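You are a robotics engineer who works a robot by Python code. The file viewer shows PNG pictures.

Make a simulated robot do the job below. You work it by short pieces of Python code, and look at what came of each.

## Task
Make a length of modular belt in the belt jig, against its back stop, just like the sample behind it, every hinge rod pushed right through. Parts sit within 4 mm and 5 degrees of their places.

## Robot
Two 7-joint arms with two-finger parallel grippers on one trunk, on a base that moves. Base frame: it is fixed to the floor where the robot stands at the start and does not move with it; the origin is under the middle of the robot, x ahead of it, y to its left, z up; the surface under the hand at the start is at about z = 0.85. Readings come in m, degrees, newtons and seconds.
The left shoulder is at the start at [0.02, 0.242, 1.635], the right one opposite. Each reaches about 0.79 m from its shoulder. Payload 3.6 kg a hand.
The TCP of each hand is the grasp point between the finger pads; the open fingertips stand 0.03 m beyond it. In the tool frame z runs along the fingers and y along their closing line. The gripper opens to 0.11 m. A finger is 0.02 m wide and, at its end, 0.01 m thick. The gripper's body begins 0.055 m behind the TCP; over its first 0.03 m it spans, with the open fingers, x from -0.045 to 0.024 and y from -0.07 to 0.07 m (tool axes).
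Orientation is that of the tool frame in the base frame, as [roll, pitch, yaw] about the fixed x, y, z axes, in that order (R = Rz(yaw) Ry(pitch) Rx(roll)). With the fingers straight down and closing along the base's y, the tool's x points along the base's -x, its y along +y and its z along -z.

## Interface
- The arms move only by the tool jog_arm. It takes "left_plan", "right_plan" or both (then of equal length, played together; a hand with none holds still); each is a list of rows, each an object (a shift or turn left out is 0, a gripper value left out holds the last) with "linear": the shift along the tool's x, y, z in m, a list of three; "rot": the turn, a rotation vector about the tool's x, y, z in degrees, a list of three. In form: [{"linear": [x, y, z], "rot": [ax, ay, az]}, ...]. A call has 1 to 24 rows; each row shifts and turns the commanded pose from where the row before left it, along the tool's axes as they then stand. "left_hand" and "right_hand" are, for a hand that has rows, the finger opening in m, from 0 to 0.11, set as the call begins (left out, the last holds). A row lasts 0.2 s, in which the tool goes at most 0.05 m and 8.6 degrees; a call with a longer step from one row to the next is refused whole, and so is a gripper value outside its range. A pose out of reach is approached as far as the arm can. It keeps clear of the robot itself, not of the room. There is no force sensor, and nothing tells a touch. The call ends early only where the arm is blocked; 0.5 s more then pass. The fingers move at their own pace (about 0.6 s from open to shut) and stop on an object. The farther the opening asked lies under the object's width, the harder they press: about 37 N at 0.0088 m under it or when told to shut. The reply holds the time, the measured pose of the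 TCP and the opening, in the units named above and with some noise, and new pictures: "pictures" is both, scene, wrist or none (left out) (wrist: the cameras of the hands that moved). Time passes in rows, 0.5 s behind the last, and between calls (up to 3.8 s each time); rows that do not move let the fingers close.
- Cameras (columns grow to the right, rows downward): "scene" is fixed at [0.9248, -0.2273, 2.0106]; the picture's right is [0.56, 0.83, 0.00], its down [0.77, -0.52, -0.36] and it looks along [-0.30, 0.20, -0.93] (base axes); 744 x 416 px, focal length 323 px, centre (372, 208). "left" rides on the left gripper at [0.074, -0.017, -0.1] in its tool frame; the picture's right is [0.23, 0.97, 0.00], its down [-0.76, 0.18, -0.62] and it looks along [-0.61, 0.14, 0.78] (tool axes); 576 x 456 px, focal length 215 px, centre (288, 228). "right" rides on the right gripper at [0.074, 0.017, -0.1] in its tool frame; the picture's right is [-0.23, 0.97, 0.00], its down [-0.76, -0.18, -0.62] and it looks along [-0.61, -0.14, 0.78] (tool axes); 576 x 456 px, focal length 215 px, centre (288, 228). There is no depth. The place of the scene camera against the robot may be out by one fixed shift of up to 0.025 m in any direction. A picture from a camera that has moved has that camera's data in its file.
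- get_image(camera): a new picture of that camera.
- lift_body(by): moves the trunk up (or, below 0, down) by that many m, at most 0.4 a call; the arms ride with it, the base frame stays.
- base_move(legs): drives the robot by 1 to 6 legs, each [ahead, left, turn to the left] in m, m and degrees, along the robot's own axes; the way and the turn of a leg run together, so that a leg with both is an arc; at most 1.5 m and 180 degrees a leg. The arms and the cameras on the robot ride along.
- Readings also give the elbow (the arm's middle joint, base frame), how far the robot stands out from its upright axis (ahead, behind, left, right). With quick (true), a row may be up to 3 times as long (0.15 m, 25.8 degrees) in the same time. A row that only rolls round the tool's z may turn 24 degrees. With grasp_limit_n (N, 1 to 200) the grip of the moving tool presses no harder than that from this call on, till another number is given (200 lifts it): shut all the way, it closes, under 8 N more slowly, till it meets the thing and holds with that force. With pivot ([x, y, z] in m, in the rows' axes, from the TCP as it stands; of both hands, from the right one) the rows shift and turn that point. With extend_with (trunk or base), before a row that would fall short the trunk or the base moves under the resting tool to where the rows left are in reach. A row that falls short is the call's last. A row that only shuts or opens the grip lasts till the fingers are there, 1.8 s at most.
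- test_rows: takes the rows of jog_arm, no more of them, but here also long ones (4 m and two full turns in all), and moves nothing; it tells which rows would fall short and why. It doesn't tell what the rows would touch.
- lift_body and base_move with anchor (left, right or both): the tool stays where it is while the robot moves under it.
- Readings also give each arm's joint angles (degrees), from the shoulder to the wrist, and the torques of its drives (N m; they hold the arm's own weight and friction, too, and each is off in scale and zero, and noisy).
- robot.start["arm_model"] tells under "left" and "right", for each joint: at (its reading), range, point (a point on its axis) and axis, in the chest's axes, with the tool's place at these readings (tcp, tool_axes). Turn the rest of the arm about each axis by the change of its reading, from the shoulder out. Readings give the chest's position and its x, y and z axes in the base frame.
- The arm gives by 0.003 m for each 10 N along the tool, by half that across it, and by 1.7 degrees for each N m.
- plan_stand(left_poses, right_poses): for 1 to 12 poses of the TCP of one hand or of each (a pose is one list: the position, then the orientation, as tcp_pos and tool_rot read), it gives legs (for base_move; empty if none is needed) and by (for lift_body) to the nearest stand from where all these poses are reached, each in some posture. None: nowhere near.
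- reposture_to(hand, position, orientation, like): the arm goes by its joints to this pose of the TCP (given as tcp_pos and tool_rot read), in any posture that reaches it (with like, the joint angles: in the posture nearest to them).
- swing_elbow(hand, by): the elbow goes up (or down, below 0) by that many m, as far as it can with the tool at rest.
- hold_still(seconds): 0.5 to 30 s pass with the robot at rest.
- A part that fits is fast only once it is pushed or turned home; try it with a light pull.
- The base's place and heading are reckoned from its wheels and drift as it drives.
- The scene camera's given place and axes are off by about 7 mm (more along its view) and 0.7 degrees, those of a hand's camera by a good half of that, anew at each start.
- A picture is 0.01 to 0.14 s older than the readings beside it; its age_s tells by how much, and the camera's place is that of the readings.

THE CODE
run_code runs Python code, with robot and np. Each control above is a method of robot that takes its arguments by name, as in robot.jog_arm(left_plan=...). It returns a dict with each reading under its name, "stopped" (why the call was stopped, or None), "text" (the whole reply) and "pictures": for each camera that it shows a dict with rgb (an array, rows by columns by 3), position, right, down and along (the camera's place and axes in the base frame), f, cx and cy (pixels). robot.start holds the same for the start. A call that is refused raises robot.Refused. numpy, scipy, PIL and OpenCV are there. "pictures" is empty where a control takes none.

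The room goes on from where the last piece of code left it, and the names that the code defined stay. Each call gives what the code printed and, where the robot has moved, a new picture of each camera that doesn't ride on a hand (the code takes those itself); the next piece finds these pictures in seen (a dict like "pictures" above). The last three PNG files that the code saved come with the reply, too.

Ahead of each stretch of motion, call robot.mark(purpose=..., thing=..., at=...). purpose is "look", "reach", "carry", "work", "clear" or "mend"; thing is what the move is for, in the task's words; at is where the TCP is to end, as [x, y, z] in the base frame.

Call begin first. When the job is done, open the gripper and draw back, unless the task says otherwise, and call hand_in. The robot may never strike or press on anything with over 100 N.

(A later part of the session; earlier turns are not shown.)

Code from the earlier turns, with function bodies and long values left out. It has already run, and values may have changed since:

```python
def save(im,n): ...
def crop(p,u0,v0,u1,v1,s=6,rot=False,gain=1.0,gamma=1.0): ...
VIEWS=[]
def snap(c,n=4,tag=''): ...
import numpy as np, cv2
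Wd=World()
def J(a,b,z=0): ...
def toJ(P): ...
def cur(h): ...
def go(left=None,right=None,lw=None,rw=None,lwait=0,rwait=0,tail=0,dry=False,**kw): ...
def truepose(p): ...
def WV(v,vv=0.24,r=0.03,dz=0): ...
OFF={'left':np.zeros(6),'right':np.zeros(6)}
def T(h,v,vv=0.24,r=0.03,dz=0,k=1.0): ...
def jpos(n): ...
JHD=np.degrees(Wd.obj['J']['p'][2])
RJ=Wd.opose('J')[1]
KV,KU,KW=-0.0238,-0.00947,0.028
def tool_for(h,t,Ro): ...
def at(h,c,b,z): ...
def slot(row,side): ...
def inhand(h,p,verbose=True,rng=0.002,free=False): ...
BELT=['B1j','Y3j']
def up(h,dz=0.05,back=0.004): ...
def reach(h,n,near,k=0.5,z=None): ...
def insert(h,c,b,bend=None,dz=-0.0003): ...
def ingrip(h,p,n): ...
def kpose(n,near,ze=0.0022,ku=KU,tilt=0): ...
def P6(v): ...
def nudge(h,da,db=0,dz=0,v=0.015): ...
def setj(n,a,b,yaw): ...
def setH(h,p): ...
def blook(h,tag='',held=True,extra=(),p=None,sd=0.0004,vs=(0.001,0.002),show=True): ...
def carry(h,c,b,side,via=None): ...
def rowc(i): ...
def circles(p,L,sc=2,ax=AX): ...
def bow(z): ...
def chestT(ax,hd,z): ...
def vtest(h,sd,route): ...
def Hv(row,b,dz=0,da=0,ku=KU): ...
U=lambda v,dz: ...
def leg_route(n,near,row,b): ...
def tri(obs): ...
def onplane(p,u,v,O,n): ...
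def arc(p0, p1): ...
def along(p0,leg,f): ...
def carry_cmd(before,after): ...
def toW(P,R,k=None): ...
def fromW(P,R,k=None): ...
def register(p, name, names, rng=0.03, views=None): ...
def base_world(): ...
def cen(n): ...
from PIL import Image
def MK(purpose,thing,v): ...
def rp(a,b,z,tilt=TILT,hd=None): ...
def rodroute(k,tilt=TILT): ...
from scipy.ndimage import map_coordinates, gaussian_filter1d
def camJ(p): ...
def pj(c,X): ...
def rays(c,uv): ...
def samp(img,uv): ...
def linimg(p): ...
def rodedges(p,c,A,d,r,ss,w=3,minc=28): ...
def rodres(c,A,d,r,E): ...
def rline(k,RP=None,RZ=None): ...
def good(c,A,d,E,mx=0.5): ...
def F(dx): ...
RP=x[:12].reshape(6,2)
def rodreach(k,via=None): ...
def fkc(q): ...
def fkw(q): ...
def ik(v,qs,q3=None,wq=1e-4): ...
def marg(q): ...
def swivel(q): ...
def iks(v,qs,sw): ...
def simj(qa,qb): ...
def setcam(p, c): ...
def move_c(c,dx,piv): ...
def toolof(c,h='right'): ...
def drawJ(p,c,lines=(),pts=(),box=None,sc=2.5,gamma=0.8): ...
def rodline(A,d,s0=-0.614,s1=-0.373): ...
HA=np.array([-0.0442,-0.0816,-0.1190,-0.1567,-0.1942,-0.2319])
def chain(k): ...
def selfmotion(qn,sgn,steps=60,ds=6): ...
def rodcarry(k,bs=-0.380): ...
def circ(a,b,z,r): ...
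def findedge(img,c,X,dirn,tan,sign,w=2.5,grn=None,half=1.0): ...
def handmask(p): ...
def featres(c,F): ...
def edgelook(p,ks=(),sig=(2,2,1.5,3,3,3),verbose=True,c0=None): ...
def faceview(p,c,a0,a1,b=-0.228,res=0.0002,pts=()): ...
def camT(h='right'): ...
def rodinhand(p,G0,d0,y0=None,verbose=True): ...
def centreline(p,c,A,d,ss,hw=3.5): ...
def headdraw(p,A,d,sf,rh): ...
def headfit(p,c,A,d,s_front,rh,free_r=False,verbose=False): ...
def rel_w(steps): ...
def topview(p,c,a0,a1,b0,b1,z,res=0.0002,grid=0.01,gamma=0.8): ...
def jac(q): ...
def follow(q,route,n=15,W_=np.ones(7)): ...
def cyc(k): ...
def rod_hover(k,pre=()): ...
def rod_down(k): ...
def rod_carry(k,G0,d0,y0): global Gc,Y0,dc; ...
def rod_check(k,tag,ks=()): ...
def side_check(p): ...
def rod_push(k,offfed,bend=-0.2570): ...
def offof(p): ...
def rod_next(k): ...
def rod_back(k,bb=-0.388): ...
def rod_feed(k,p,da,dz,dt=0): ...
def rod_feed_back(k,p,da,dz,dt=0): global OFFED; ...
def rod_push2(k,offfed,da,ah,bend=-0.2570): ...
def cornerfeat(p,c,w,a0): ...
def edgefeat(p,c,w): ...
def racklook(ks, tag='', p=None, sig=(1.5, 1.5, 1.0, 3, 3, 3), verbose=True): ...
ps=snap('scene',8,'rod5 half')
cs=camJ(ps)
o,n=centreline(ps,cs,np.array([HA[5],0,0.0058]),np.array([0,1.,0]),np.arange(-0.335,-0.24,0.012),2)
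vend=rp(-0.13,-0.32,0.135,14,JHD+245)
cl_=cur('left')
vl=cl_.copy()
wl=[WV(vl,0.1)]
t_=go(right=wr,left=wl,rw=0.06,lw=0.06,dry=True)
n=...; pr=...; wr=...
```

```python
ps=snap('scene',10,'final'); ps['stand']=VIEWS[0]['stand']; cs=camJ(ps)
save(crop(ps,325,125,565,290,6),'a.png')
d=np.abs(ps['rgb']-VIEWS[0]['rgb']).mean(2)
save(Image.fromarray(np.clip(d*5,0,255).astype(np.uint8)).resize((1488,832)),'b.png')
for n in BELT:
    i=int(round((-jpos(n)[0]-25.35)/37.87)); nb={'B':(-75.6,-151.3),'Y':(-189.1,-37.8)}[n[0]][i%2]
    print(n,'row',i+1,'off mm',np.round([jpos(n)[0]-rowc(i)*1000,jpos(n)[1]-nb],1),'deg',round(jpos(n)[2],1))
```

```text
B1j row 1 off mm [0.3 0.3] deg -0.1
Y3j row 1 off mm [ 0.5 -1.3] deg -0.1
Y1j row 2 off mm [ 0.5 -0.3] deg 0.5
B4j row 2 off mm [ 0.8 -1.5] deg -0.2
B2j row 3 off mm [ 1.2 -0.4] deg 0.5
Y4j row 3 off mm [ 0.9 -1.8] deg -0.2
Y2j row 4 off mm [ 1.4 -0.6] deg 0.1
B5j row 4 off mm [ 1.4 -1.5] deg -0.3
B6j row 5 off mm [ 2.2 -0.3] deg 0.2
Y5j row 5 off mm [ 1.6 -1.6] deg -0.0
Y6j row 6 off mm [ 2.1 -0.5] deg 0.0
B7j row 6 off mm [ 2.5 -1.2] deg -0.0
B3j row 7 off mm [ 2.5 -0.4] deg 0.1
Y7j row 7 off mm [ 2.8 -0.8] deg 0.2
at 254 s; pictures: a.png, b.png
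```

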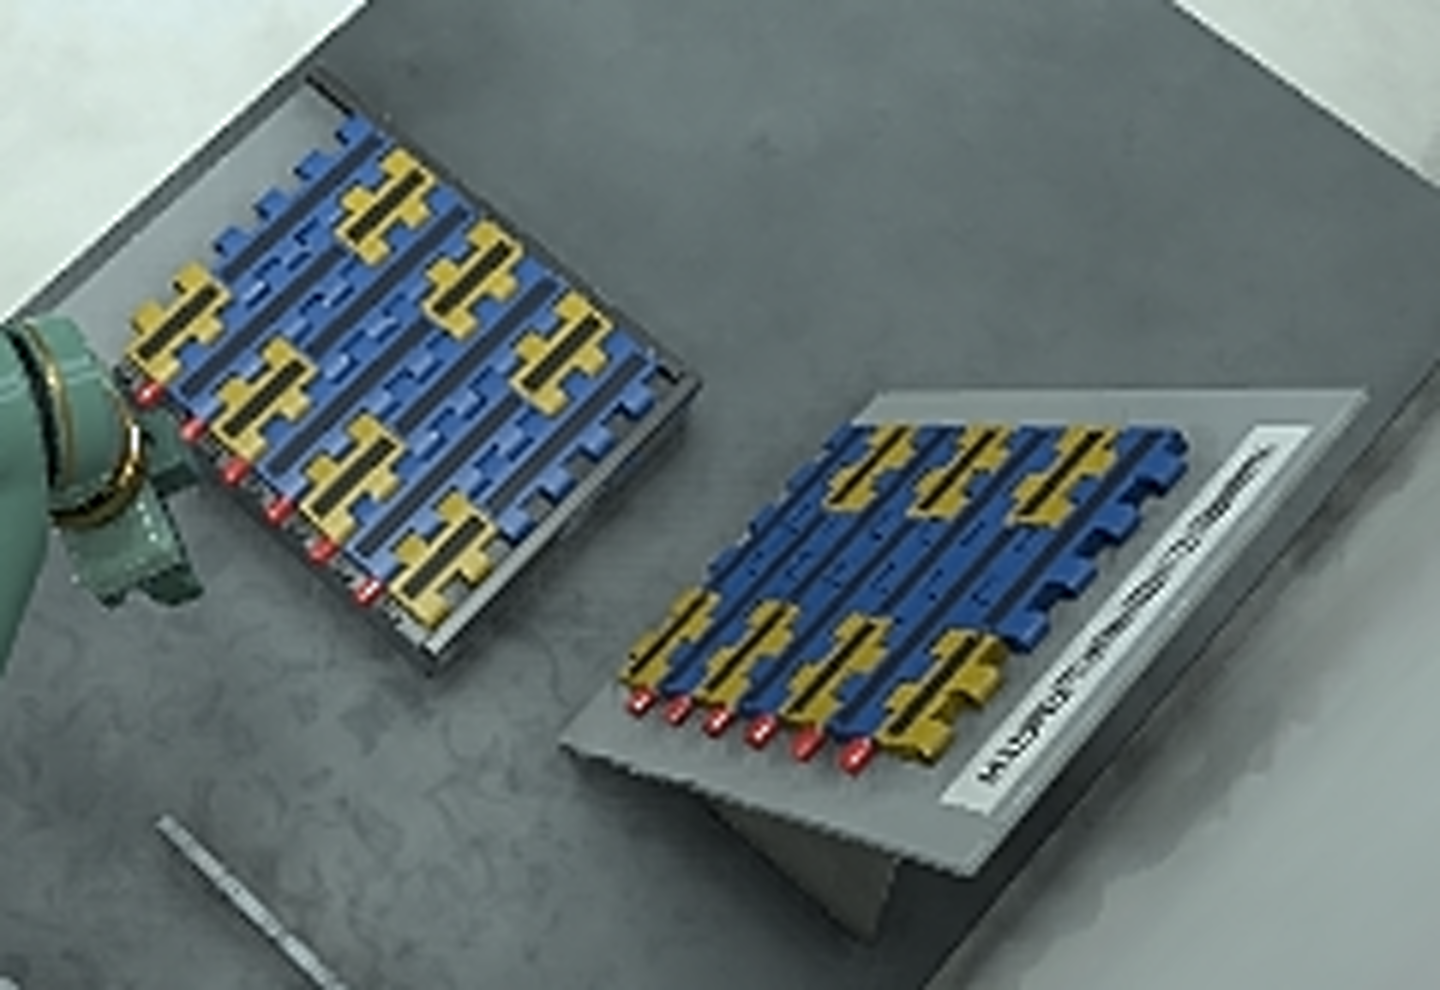

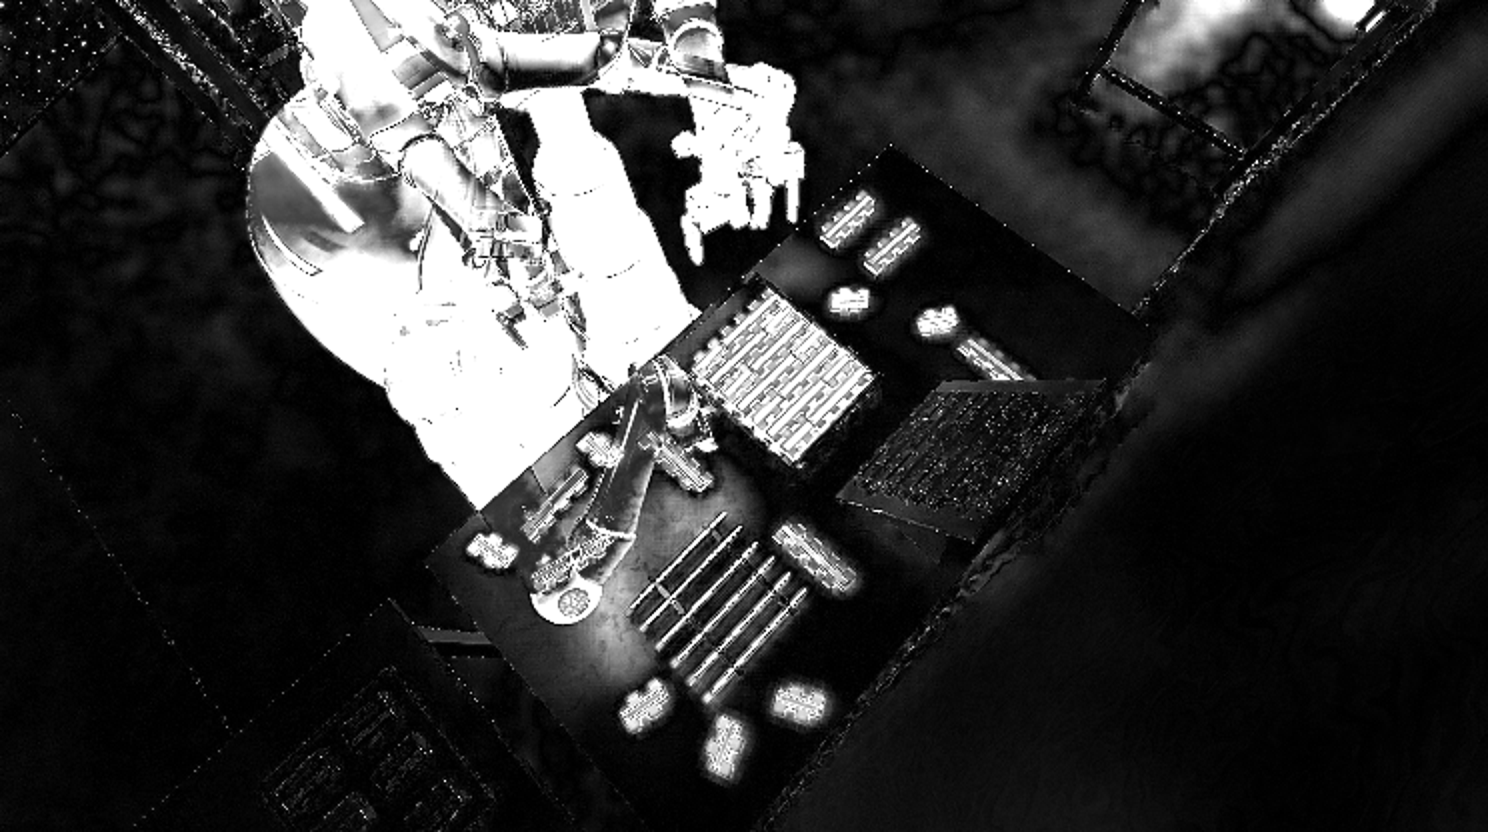

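```python
p=VIEWS[162]; c=camJ(p)
L=topview(p,c,-0.275,-0.005,-0.242,-0.226,0.006,res=0.0002,grid=0.01,gamma=0.6)
S=topview(p,c,-0.275,-0.005,-0.224,-0.208,0.013,res=0.0002,grid=0.01,gamma=0.6)
p2=VIEWS[99]; c2=camJ(p2)
L2=topview(p2,c2,-0.275,-0.005,-0.242,-0.226,0.006,res=0.0002,grid=0.01,gamma=0.6)
save(np.ascontiguousarray(np.rot90(np.hstack([L,S,L2]),-1)),'a.png')
def prof(p,c,b0,b1,z,ch):
    A=np.arange(-0.28,0.0,0.0001); B=np.linspace(b0,b1,7)
    uv,_=pj(c,np.stack(np.broadcast_arrays(A[:,None],B[None,:],z),-1)); return A,samp(ch,uv).mean(1)
def centres(A,pf,guess,hw):
    g=gaussian_filter1d(pf,5,order=1); out=[]
    for a in guess:
        m1=np.abs(A-(a-hw))<0.003; m2=np.abs(A-(a+hw))<0.003
        out.append((A[m1][np.argmin(g[m1])]+A[m2][np.argmax(g[m2])])/2*1000)
    return np.array(out)
x=p['rgb'].astype(float); gs=[rowc(i)+0.0002*i for i in range(7)]
st=centres(*prof(p,c,-0.220,-0.205,0.013,x.max(2)),gs,0.0058); print('strips',np.round(st,1))
for vid in (162,99,98):
    v_=VIEWS[vid]; lg=centres(*prof(v_,camJ(v_),-0.2352,-0.2315,0.003,v_['rgb'].astype(float).mean(2)),gs,0.0068); print('lugs',vid,np.round(lg,1),'pitch',round(np.polyfit(range(7),lg,1)[0],2))
for vid in (102,116,125):
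    v_=VIEWS[vid]; print('lugs face',vid,np.round(centres(*prof(v_,v_['cj'],-0.2358,-0.2358,0.001,v_['rgb'].astype(float).mean(2)),gs,0.0068),1))
print('rack pitch',np.polyfit(range(6),RP[:,0]*1000,1)[0],Wd.D)
```

```text
strips [ -25.2  -62.8 -100.3 -138.4 -175.5 -213.1 -250.8]
lugs 162 [ -26.   -64.1 -101.9 -140.  -178.  -214.6 -254. ] pitch -37.91
lugs 99 [ -27.9  -64.4 -102.1 -140.  -178.  -215.9 -252.8] pitch -37.62
lugs 98 [ -25.1  -62.4 -102.6 -137.8 -176.2 -214.1 -254.1] pitch -37.99
lugs face 102 [ -25.1  -62.6 -102.3 -140.4 -178.6 -216.4 -253.5]
lugs face 116 [ -26.4  -63.1 -101.9 -140.3 -175.6 -215.8 -254. ]
lugs face 125 [ -25.6  -65.1 -102.3 -139.1 -177.8 -216.  -253.7]
rack pitch 37.83080035801129 {'one': 1, 'k': np.float64(0.01893105635603685), 'g': np.float64(0.0007133515666933267), 'e': np.float64(0.0004418031612623228), 'p2': np.float64(0.018901530352473012), 'r': 0.0065, 'hs': np.float64(0.011291808174930956), 'sw': np.float64(0.005947791578731379), 'sm': np.float64(0.00407700296352517), 'st': 0.0001, 'W': np.float64(0.23608658708851757), 'Lp': np.float64(0.3194895375263658), 'hf': 0.012, 'wf': np.float64(0.011882584621080423), 'Wi': np.float64(0.2293162353029514), 'hl': np.float64(0.005958049754435698), 'l0': np.float64(0.026933104007183857), 'll': np.float64(0.006872806122024797), 'hb': 0.012, 'wb': 0.01}
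at 254 s; pictures: a.png
```

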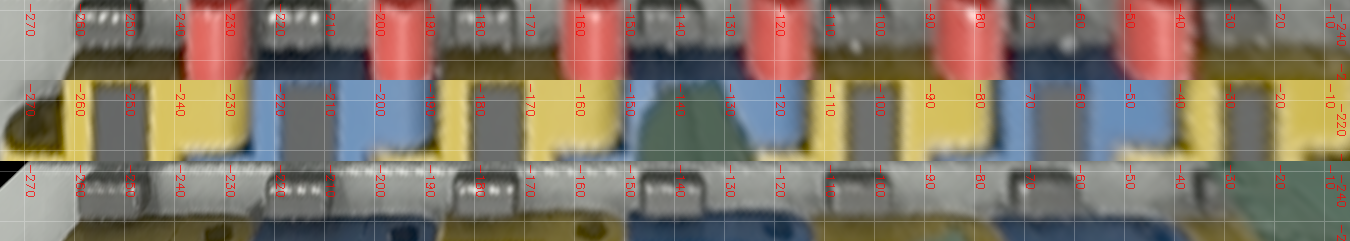

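```python
for n in BELT:
    a_,b_,y_=jpos(n); i=int(round((-a_-25.35)/37.87)); nb={'B':(-75.5,-150.6),'Y':(-188.5,-37.7)}[n[0]][i%2]
    setj(n,[-25.3,-62.9,-100.3,-138.0,-175.5,-213.1,-250.8][i],nb,0)
pl=VIEWS[163]; blook('left',held=False,p=pl,sd=0.0006,vs=(0.004,0.004))
g=kpose('B3j',193,ku=KU-2*0.01893,ze=0.003); print(toJ(g[:3]),g[3:])
OFF['left']=np.array([0.0075,-0.0065,-0.004,-0.3,-0.4,0.3])
wl=[T('left',g,0.24,0.03,dz=0.06),T('left',g,0.1,dz=0.026)]
print(go(left=wl+[T('left',g,0.05)],lw=KW,dry=True))
```

```text
view 163 n 146 res 0.27 vn [ 5.1 -0.1 -2. ] [-0.03  0.15 -0.14] off [ 9.75 -5.48 -5.9  -0.24 -0.16  0.56]
  B1j [-25.4, -75.5, -0.0]; Y3j [-25.3, -188.5, 0.0]; Y1j [-63.1, -37.8, -0.0]; B4j [-63.0, -150.8, -0.0]; B2j [-100.3, -75.6, 0.2]; Y2j [-137.9, -37.6, 0.0]; B5j [-137.7, -150.8, -0.1]; B6j [-175.0, -75.6, 0.2]; Y6j [-212.9, -37.6, 0.0]; B7j [-212.5, -150.8, -0.0]; B3j [-250.3, -75.3, 0.0]; Y7j [-250.1, -188.5, -0.0]
[-0.27407096 -0.12260755  0.028     ] [193.03639502   0.           0.        ]
left (10 rows): every row is in reach
at 254 s; pictures: scene
```

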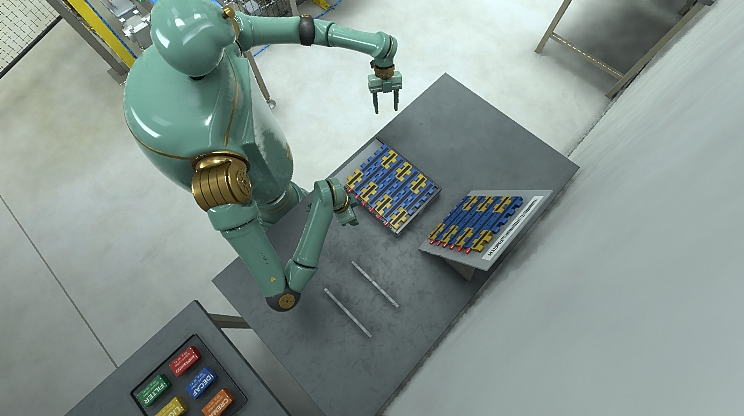

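```python
MK('reach','modular belt',g)
go(left=wl,lw=KW)
pl=snap('left',6,'pull hover'); blook('left',held=False,p=pl,sd=0.0008,vs=(0.003,0.004))
P,R=truepose(pl); print(np.round(toJ(P)*1000,1))
save(Wd.draw(pl,['J']+BELT,box=(100,100,540,320),sc=3.2),'a.png')
```

```text
t=255.9 left rows=8 err mm [ 0.4 -6.9 -3.5] deg [-0.17  0.27 -0.54] w 0.0281 q [56.7, 9.8, -81.1, 87.6, 89.7, -109.7, 55.0] chest z 1.3339
view 165 n 131 res 0.17 vn [ 3.9 -0.3 -0.4] [-0.    0.28  0.05] off [ 3.44 -6.9  -3.97 -0.48 -0.65  0.16]
  Y6j [-212.7, -37.7, 0.1]; B7j [-212.3, -150.9, -0.0]; B3j [-250.2, -75.5, 0.0]; Y7j [-249.9, -188.9, 0.3]
[-278.1 -122.1   54. ]
at 256 s; pictures: scene, a.png
```

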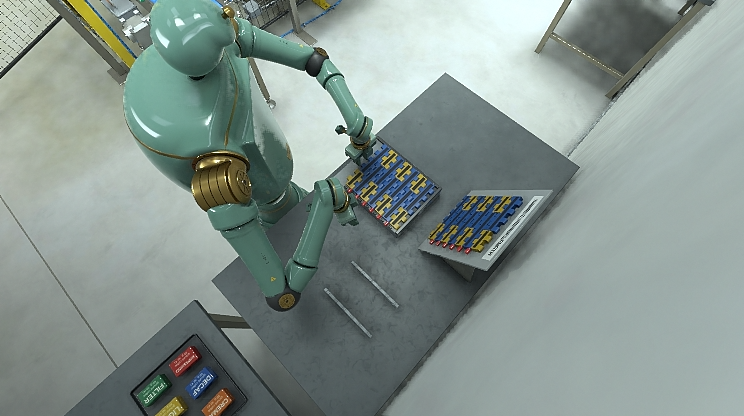

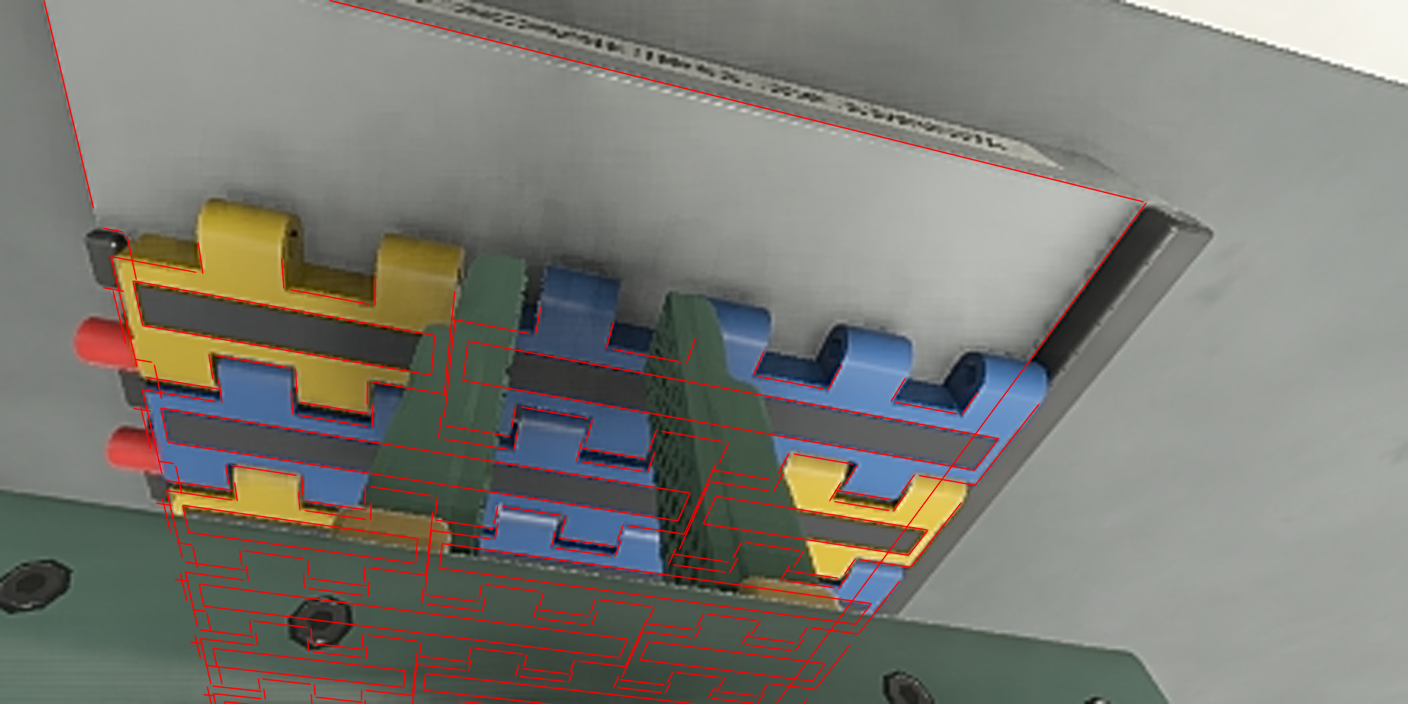

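```python
g=kpose('B3j',193,ku=KU-2*0.01893,ze=0.003); g[:3]-=0.0012*RJ[:,0]
go(left=[T('left',g,0.05,0.004,dz=0.014),T('left',g,0.05)])
pl=snap('left',6,'pull grasp'); blook('left',held=False,p=pl,sd=0.0008,vs=(0.003,0.004))
P,R=truepose(pl); print(np.round(toJ(P)*1000,1)); ingrip('left',pl,'B3j')
save(Wd.draw(pl,['J']+BELT,box=(100,100,540,320),sc=3.2),'a.png')
```

```text
t=256.9 left rows=3 err mm [ 1.3 -4.8 -3. ] deg [-0.17  0.43 -0.72] w 0.0281 q [54.4, 8.5, -81.4, 83.3, 85.4, -105.7, 50.8] chest z 1.3339
view 166 n 131 res 0.16 vn [ 2.1 -0.1  0.1] [-0.09  0.39 -0.01] off [ 3.44 -6.16 -3.34 -0.75 -0.83  0.04]
  Y6j [-212.4, -37.7, 0.0]; B7j [-212.1, -151.3, -0.0]; B3j [-250.0, -75.5, 0.0]; Y7j [-249.8, -189.2, 0.2]
[-275.  -122.1   28.6]
  module in tool frame [-24.9  46.6  28.7] [-0.12  0.17 -0.23]
at 257 s; pictures: scene, a.png
```

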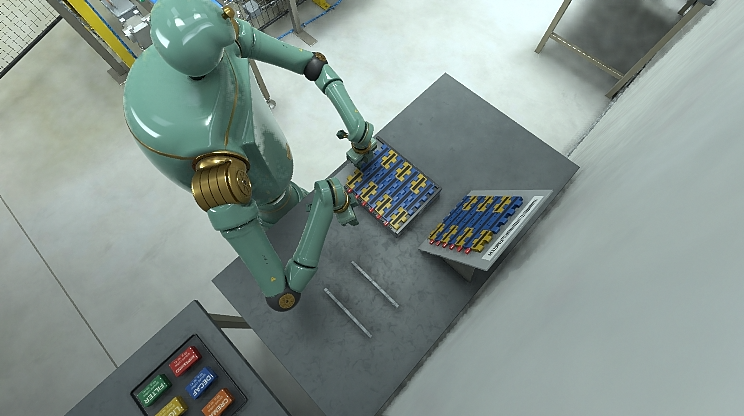

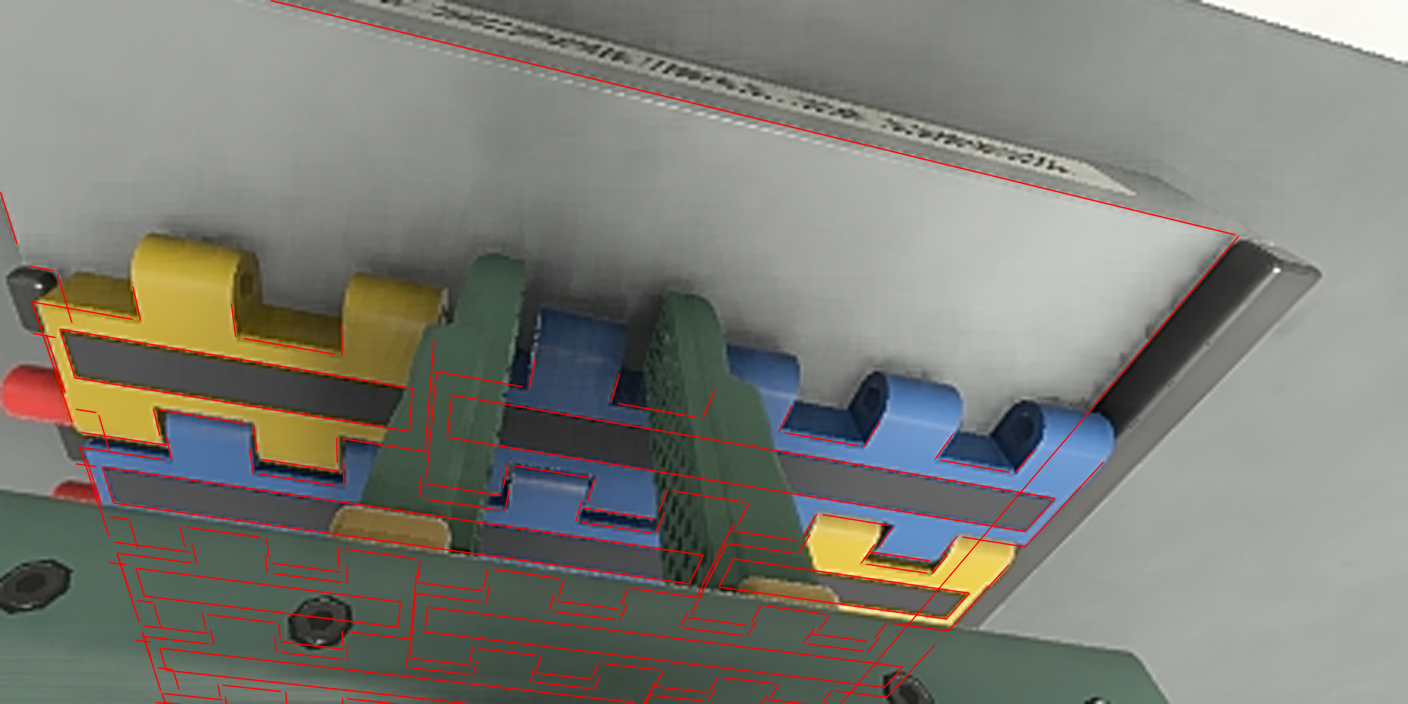

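```python
c=cur('left'); v=c.copy(); v[:3]+=RJ@np.array([-0.0038,-0.0008,0]); MK('work','modular belt',v)
go(left=[WV(v,0.012)],lw=0.012,lwait=2)
pl=snap('left',6,'pulled')
for n,da in (('B3j',-3),('Y7j',-2),('Y6j',-2),('B7j',-2)):
    a_,b_,y_=jpos(n); setj(n,a_+da,b_,y_)
blook('left',held=False,p=pl,sd=0.0015,vs=(0.002,0.003)); blook('left',held=False,p=pl,sd=0.0015,vs=(0.002,0.003))
P,R=truepose(pl); print(np.round(toJ(P)*1000,1))
save(Wd.draw(pl,['J']+BELT,box=(100,100,540,320),sc=3.2),'a.png')
```

```text
t=259.1 left rows=4 err mm [ 1.  -6.2 -3.9] deg [-0.51  0.14 -0.33] w 0.0174 q [54.0, 9.3, -81.4, 84.7, 85.4, -105.5, 51.5] chest z 1.3339
view 167 n 132 res 0.15 vn [ 3.2  0.5 -0.2] [-0.02  0.26  0.03] off [ 4.01 -7.58 -3.53 -0.26 -0.46  0.44]
  Y6j [-214.9, -37.5, 0.2]; B7j [-214.4, -152.0, 0.2]; B3j [-253.2, -76.1, 0.3]; Y7j [-252.3, -190.5, 0.2]
view 167 n 132 res 0.16 vn [ 3.2  0.5 -0.2] [-0.02  0.27  0.03] off [ 4.01 -7.61 -3.54 -0.26 -0.46  0.43]
  Y6j [-214.9, -37.4, 0.3]; B7j [-214.4, -152.0, 0.2]; B3j [-253.2, -76.1, 0.3]; Y7j [-252.3, -190.6, 0.2]
[-278.6 -124.5   28.4]
at 259 s; pictures: scene, a.png
```

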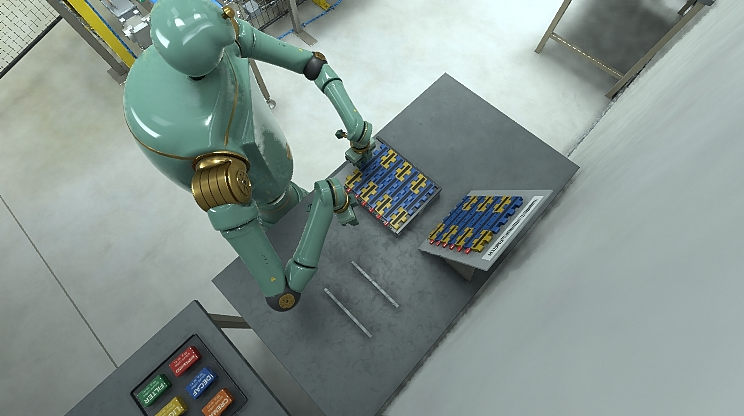

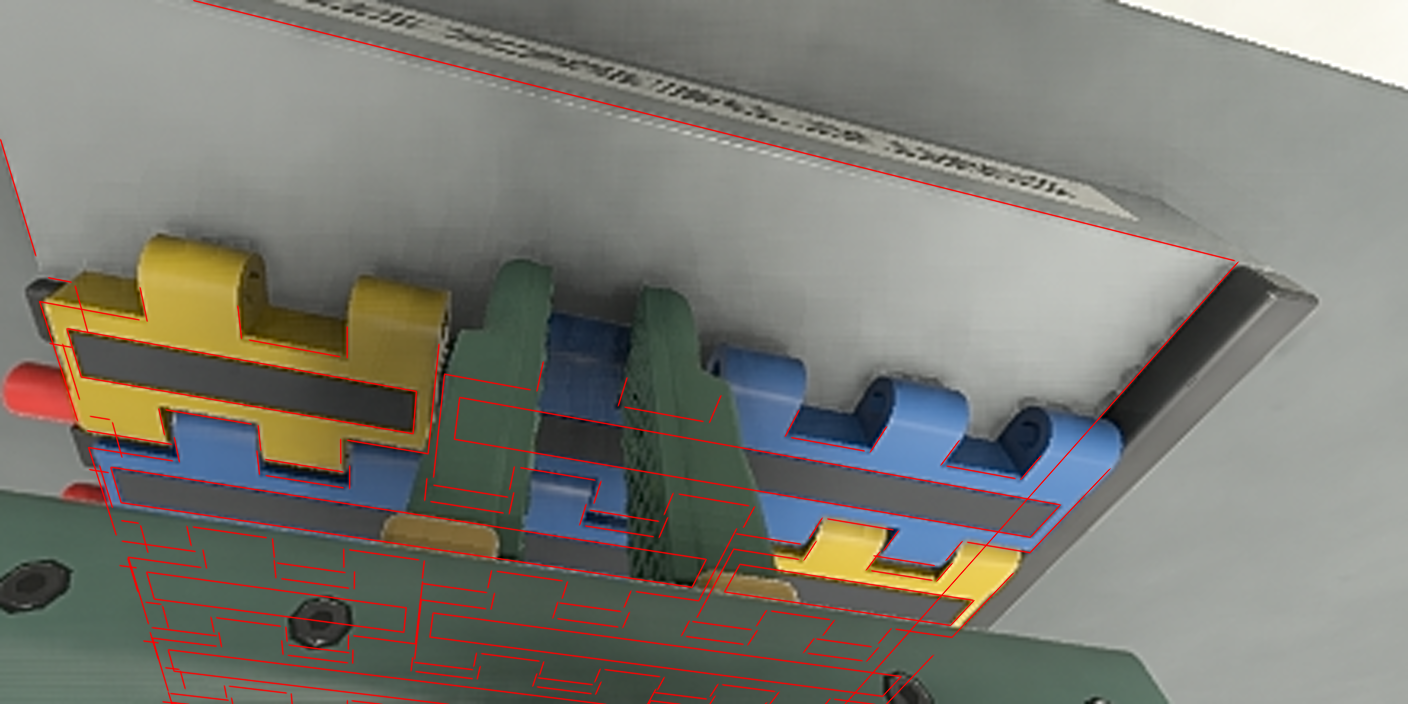

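```python
pr2=snap('right',6,'after pull'); 
# same camera pose as view 162 (the hand has not moved); align on the lugs
c=camJ(VIEWS[162])
for nm,v_ in (('before',VIEWS[162]),('after',pr2)):
    x=v_['rgb'].astype(float)
    gs=[-0.0255,-0.0632,-0.101,-0.139,-0.1765,-0.214,-0.252]
    st=centres(*prof(v_,c,-0.222,-0.205,0.013,x.max(2)),gs,0.0058); lg=centres(*prof(v_,c,-0.2445,-0.2405,0.006,x.mean(2)),[g_-0.001 for g_ in gs],0.0068)
    print(nm,'strips',np.round(st,1),'lugs',np.round(lg,1))
save(np.hstack([topview(v_,c,-0.29,0.02,-0.26,-0.17,0.0095,res=0.00025) for v_ in (VIEWS[162],pr2)]),'a.png')
ps=snap('scene',10,'after pull'); ps['stand']=VIEWS[0]['stand']
save(topview(ps,camJ(ps),-0.29,0.02,-0.30,0.02,0.0065,res=0.0003),'b.png')
```

```text
before strips [ -25.2  -62.8 -100.3 -138.6 -175.5 -213.1 -250.8] lugs [ -29.4  -66.8 -103.9 -141.2 -178.2 -214.7 -251.9]
after strips [ -24.7  -62.4 -100.  -138.5 -175.8 -215.4 -253.7] lugs [ -29.   -66.6 -103.6 -140.9 -178.1 -215.8 -252.4]
at 259 s; pictures: a.png, b.png
```

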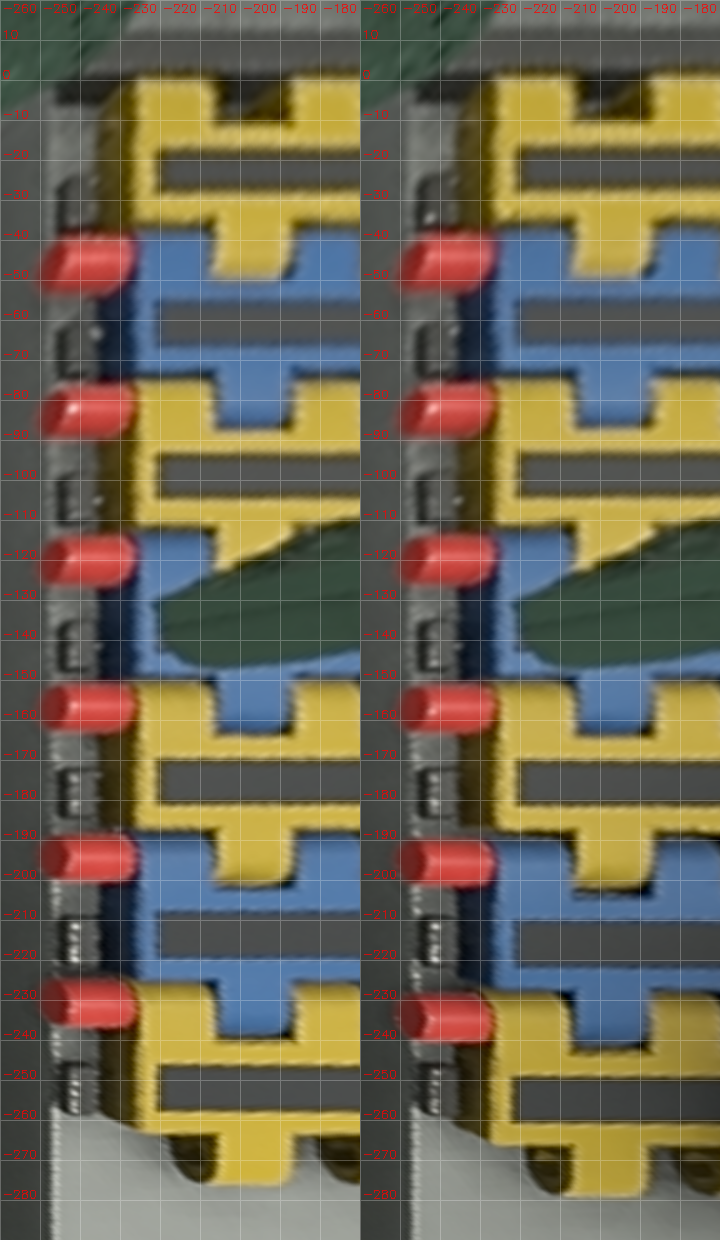

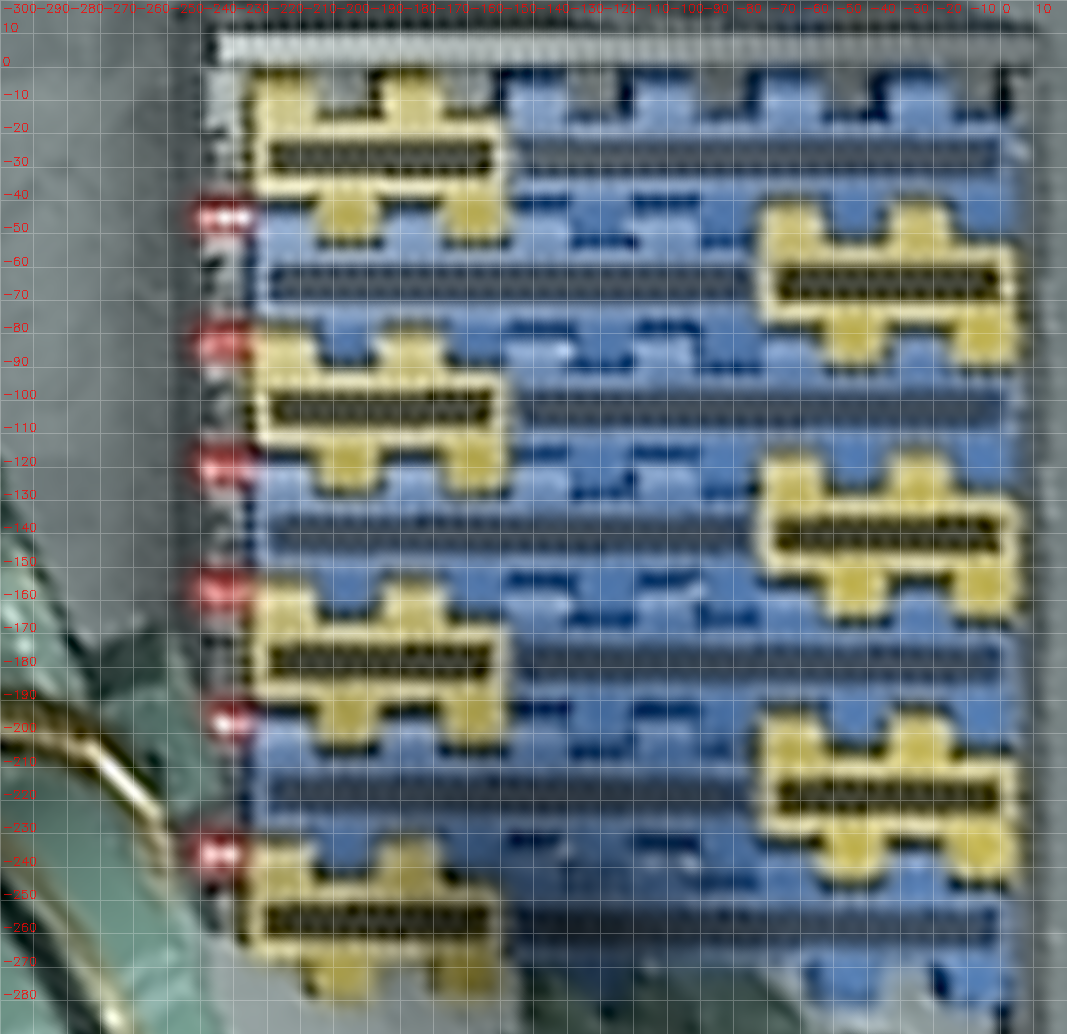

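```python
vl=np.array([*J(-0.33,0.02,0.16),JHD+160,15,0])
wl=up('left')+[WV(vl,0.2)]
t_=go(left=wl,lw=KW,lwait=1,dry=True); print(t_)
if 'short' not in t_:
    MK('clear','modular belt',vl)
    go(left=wl,lw=KW,lwait=2)
    pl=snap('left',6,'final2'); blook('left',held=False,p=pl,sd=0.001,vs=(0.003,0.004))
    pr3=snap('right',6,'final2'); x=pr3['rgb'].astype(float)
    print('strips',np.round(centres(*prof(pr3,c,-0.222,-0.205,0.013,x.max(2)),gs,0.0058),1))
    save(crop(pr3,100,20,560,330,3),'a.png'); save(crop(pl,60,60,460,320,3.5),'c.png')
    ps=snap('scene',10,'final2'); ps['stand']=VIEWS[0]['stand']
    save(topview(ps,camJ(ps),-0.29,0.02,-0.30,0.02,0.0065,res=0.0003),'b.png')
```

```text
left (8 rows): every row is in reach
t=261.7 left rows=9 err mm [ 2.8 -4.2 -1.3] deg [-0.47  0.16 -0.42] w 0.0283 q [60.3, 30.8, -62.5, 95.7, 101.9, -105.5, 13.7] chest z 1.3338
view 170 n 163 res 0.21 vn [ 4.2  0.3 -1.2] [-0.11  0.18  0.04] off [ 6.61 -4.77 -1.26 -0.25 -0.34  0.69]
  B1j [-25.2, -75.8, -0.1]; Y1j [-62.7, -37.7, 0.3]; B2j [-99.7, -75.8, 0.6]; Y4j [-99.8, -188.7, -0.0]; Y2j [-137.5, -37.7, 0.0]; B5j [-137.4, -150.8, 0.2]; B6j [-175.4, -75.4, 0.3]; Y5j [-175.0, -188.8, 0.2]; Y6j [-215.0, -37.5, 0.4]; B7j [-214.4, -151.5, 0.3]; B3j [-253.3, -76.2, 0.7]; Y7j [-252.2, -190.5, 0.2]
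strips [ -24.6  -62.4 -100.  -138.6 -175.8 -215.3 -253.7]
at 262 s; pictures: scene, a.png, c.png, b.png
```

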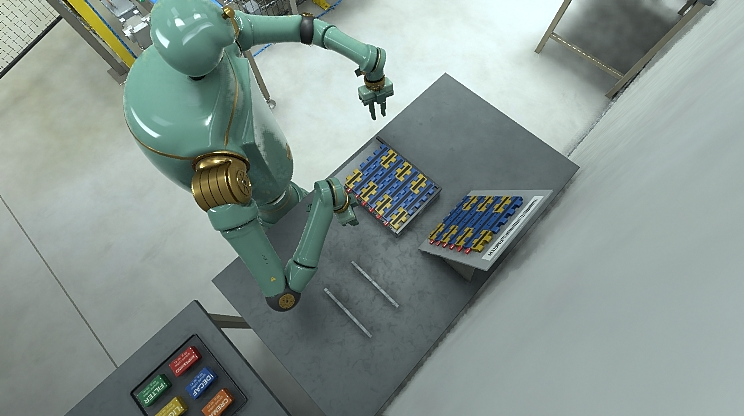

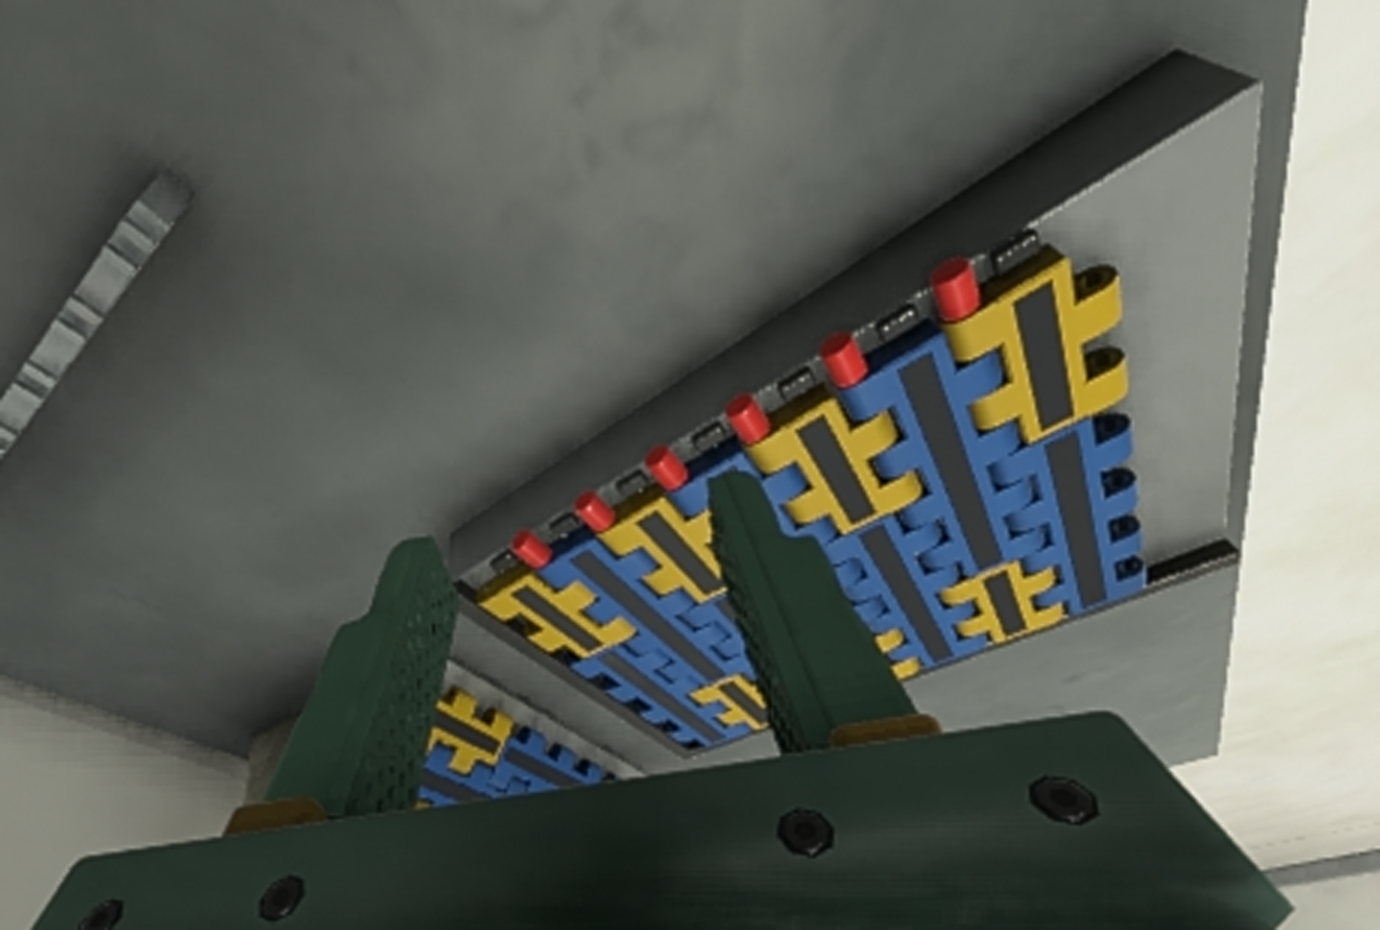

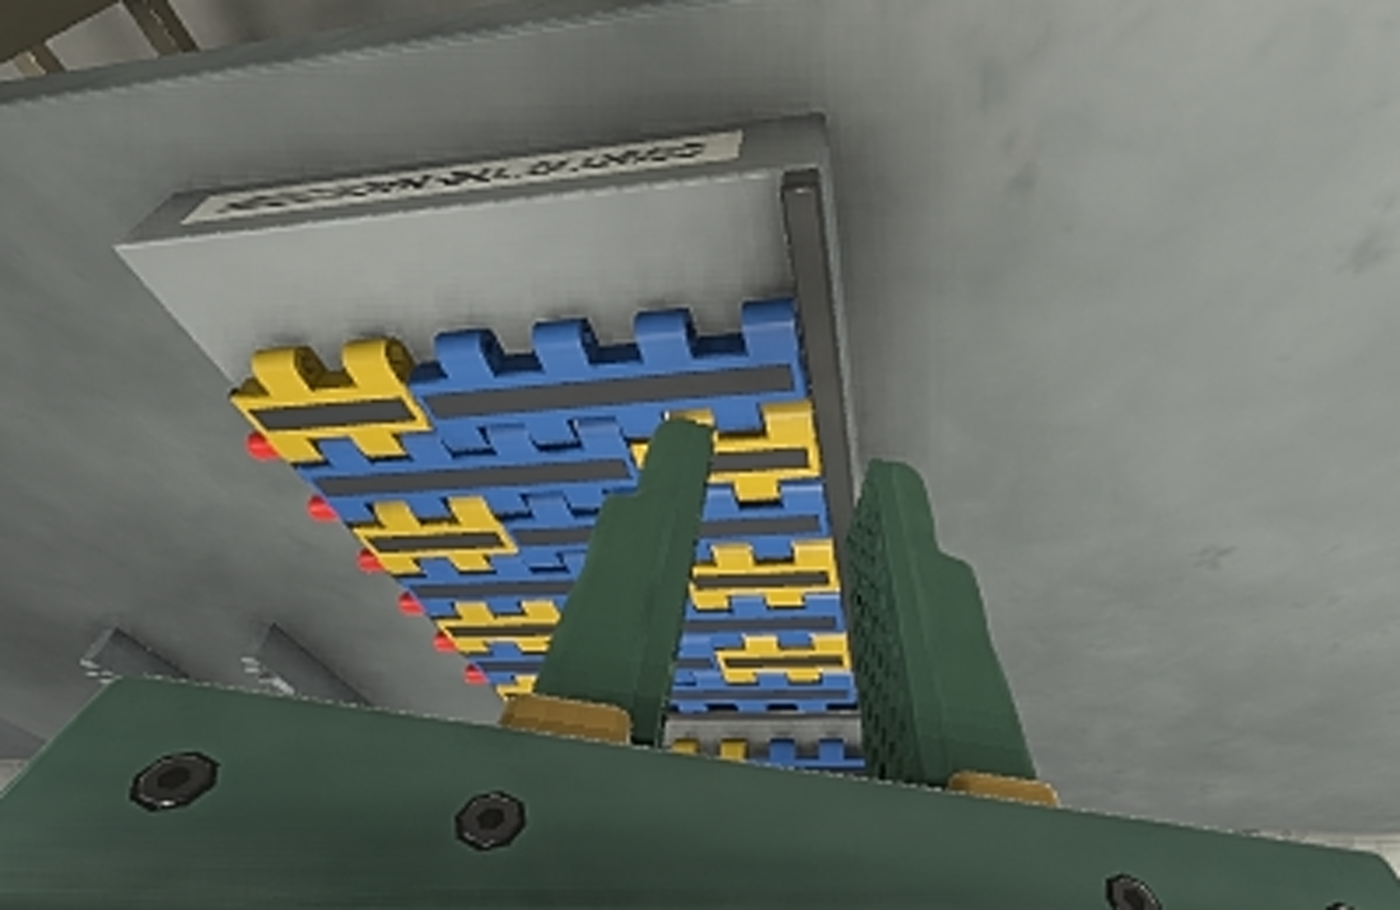

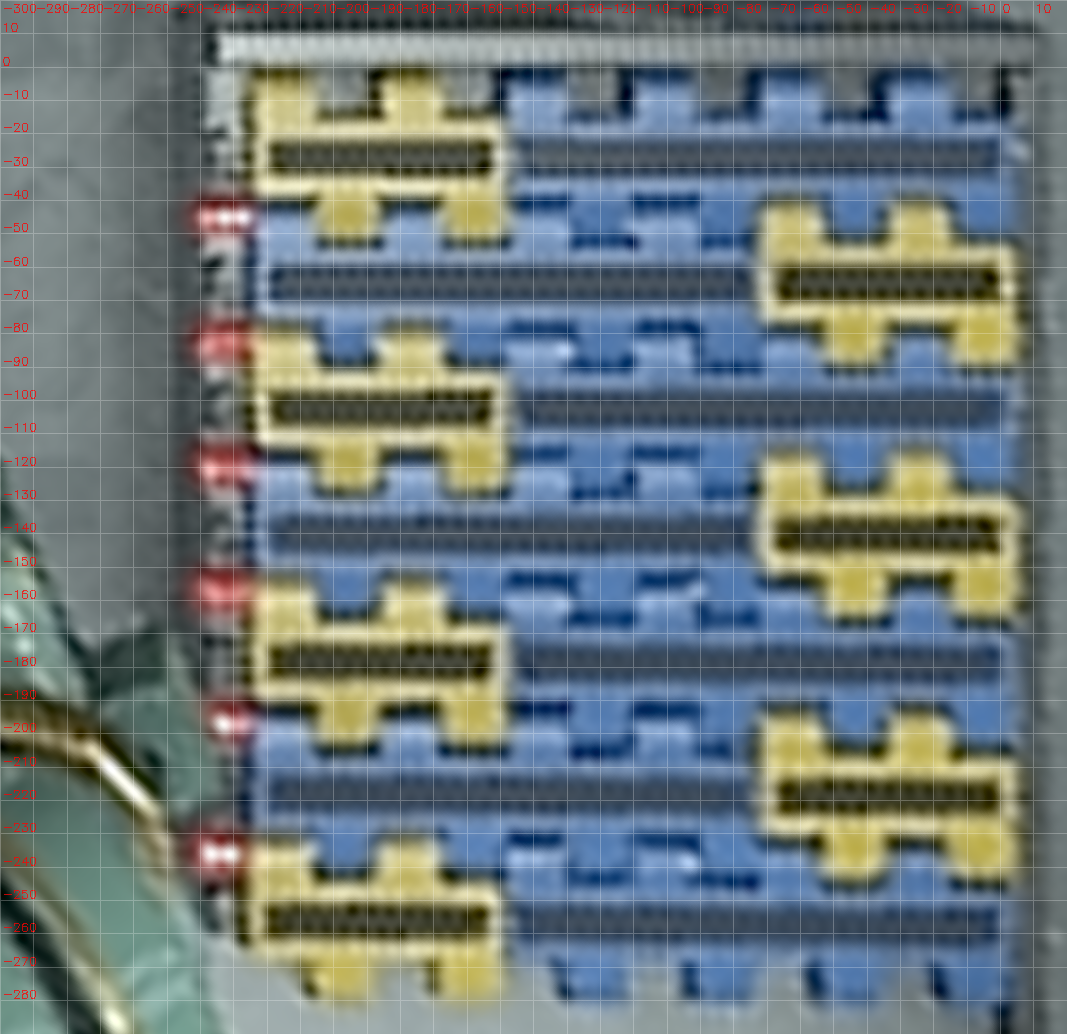

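Request:
hand_in()

```text
Handed in.
```

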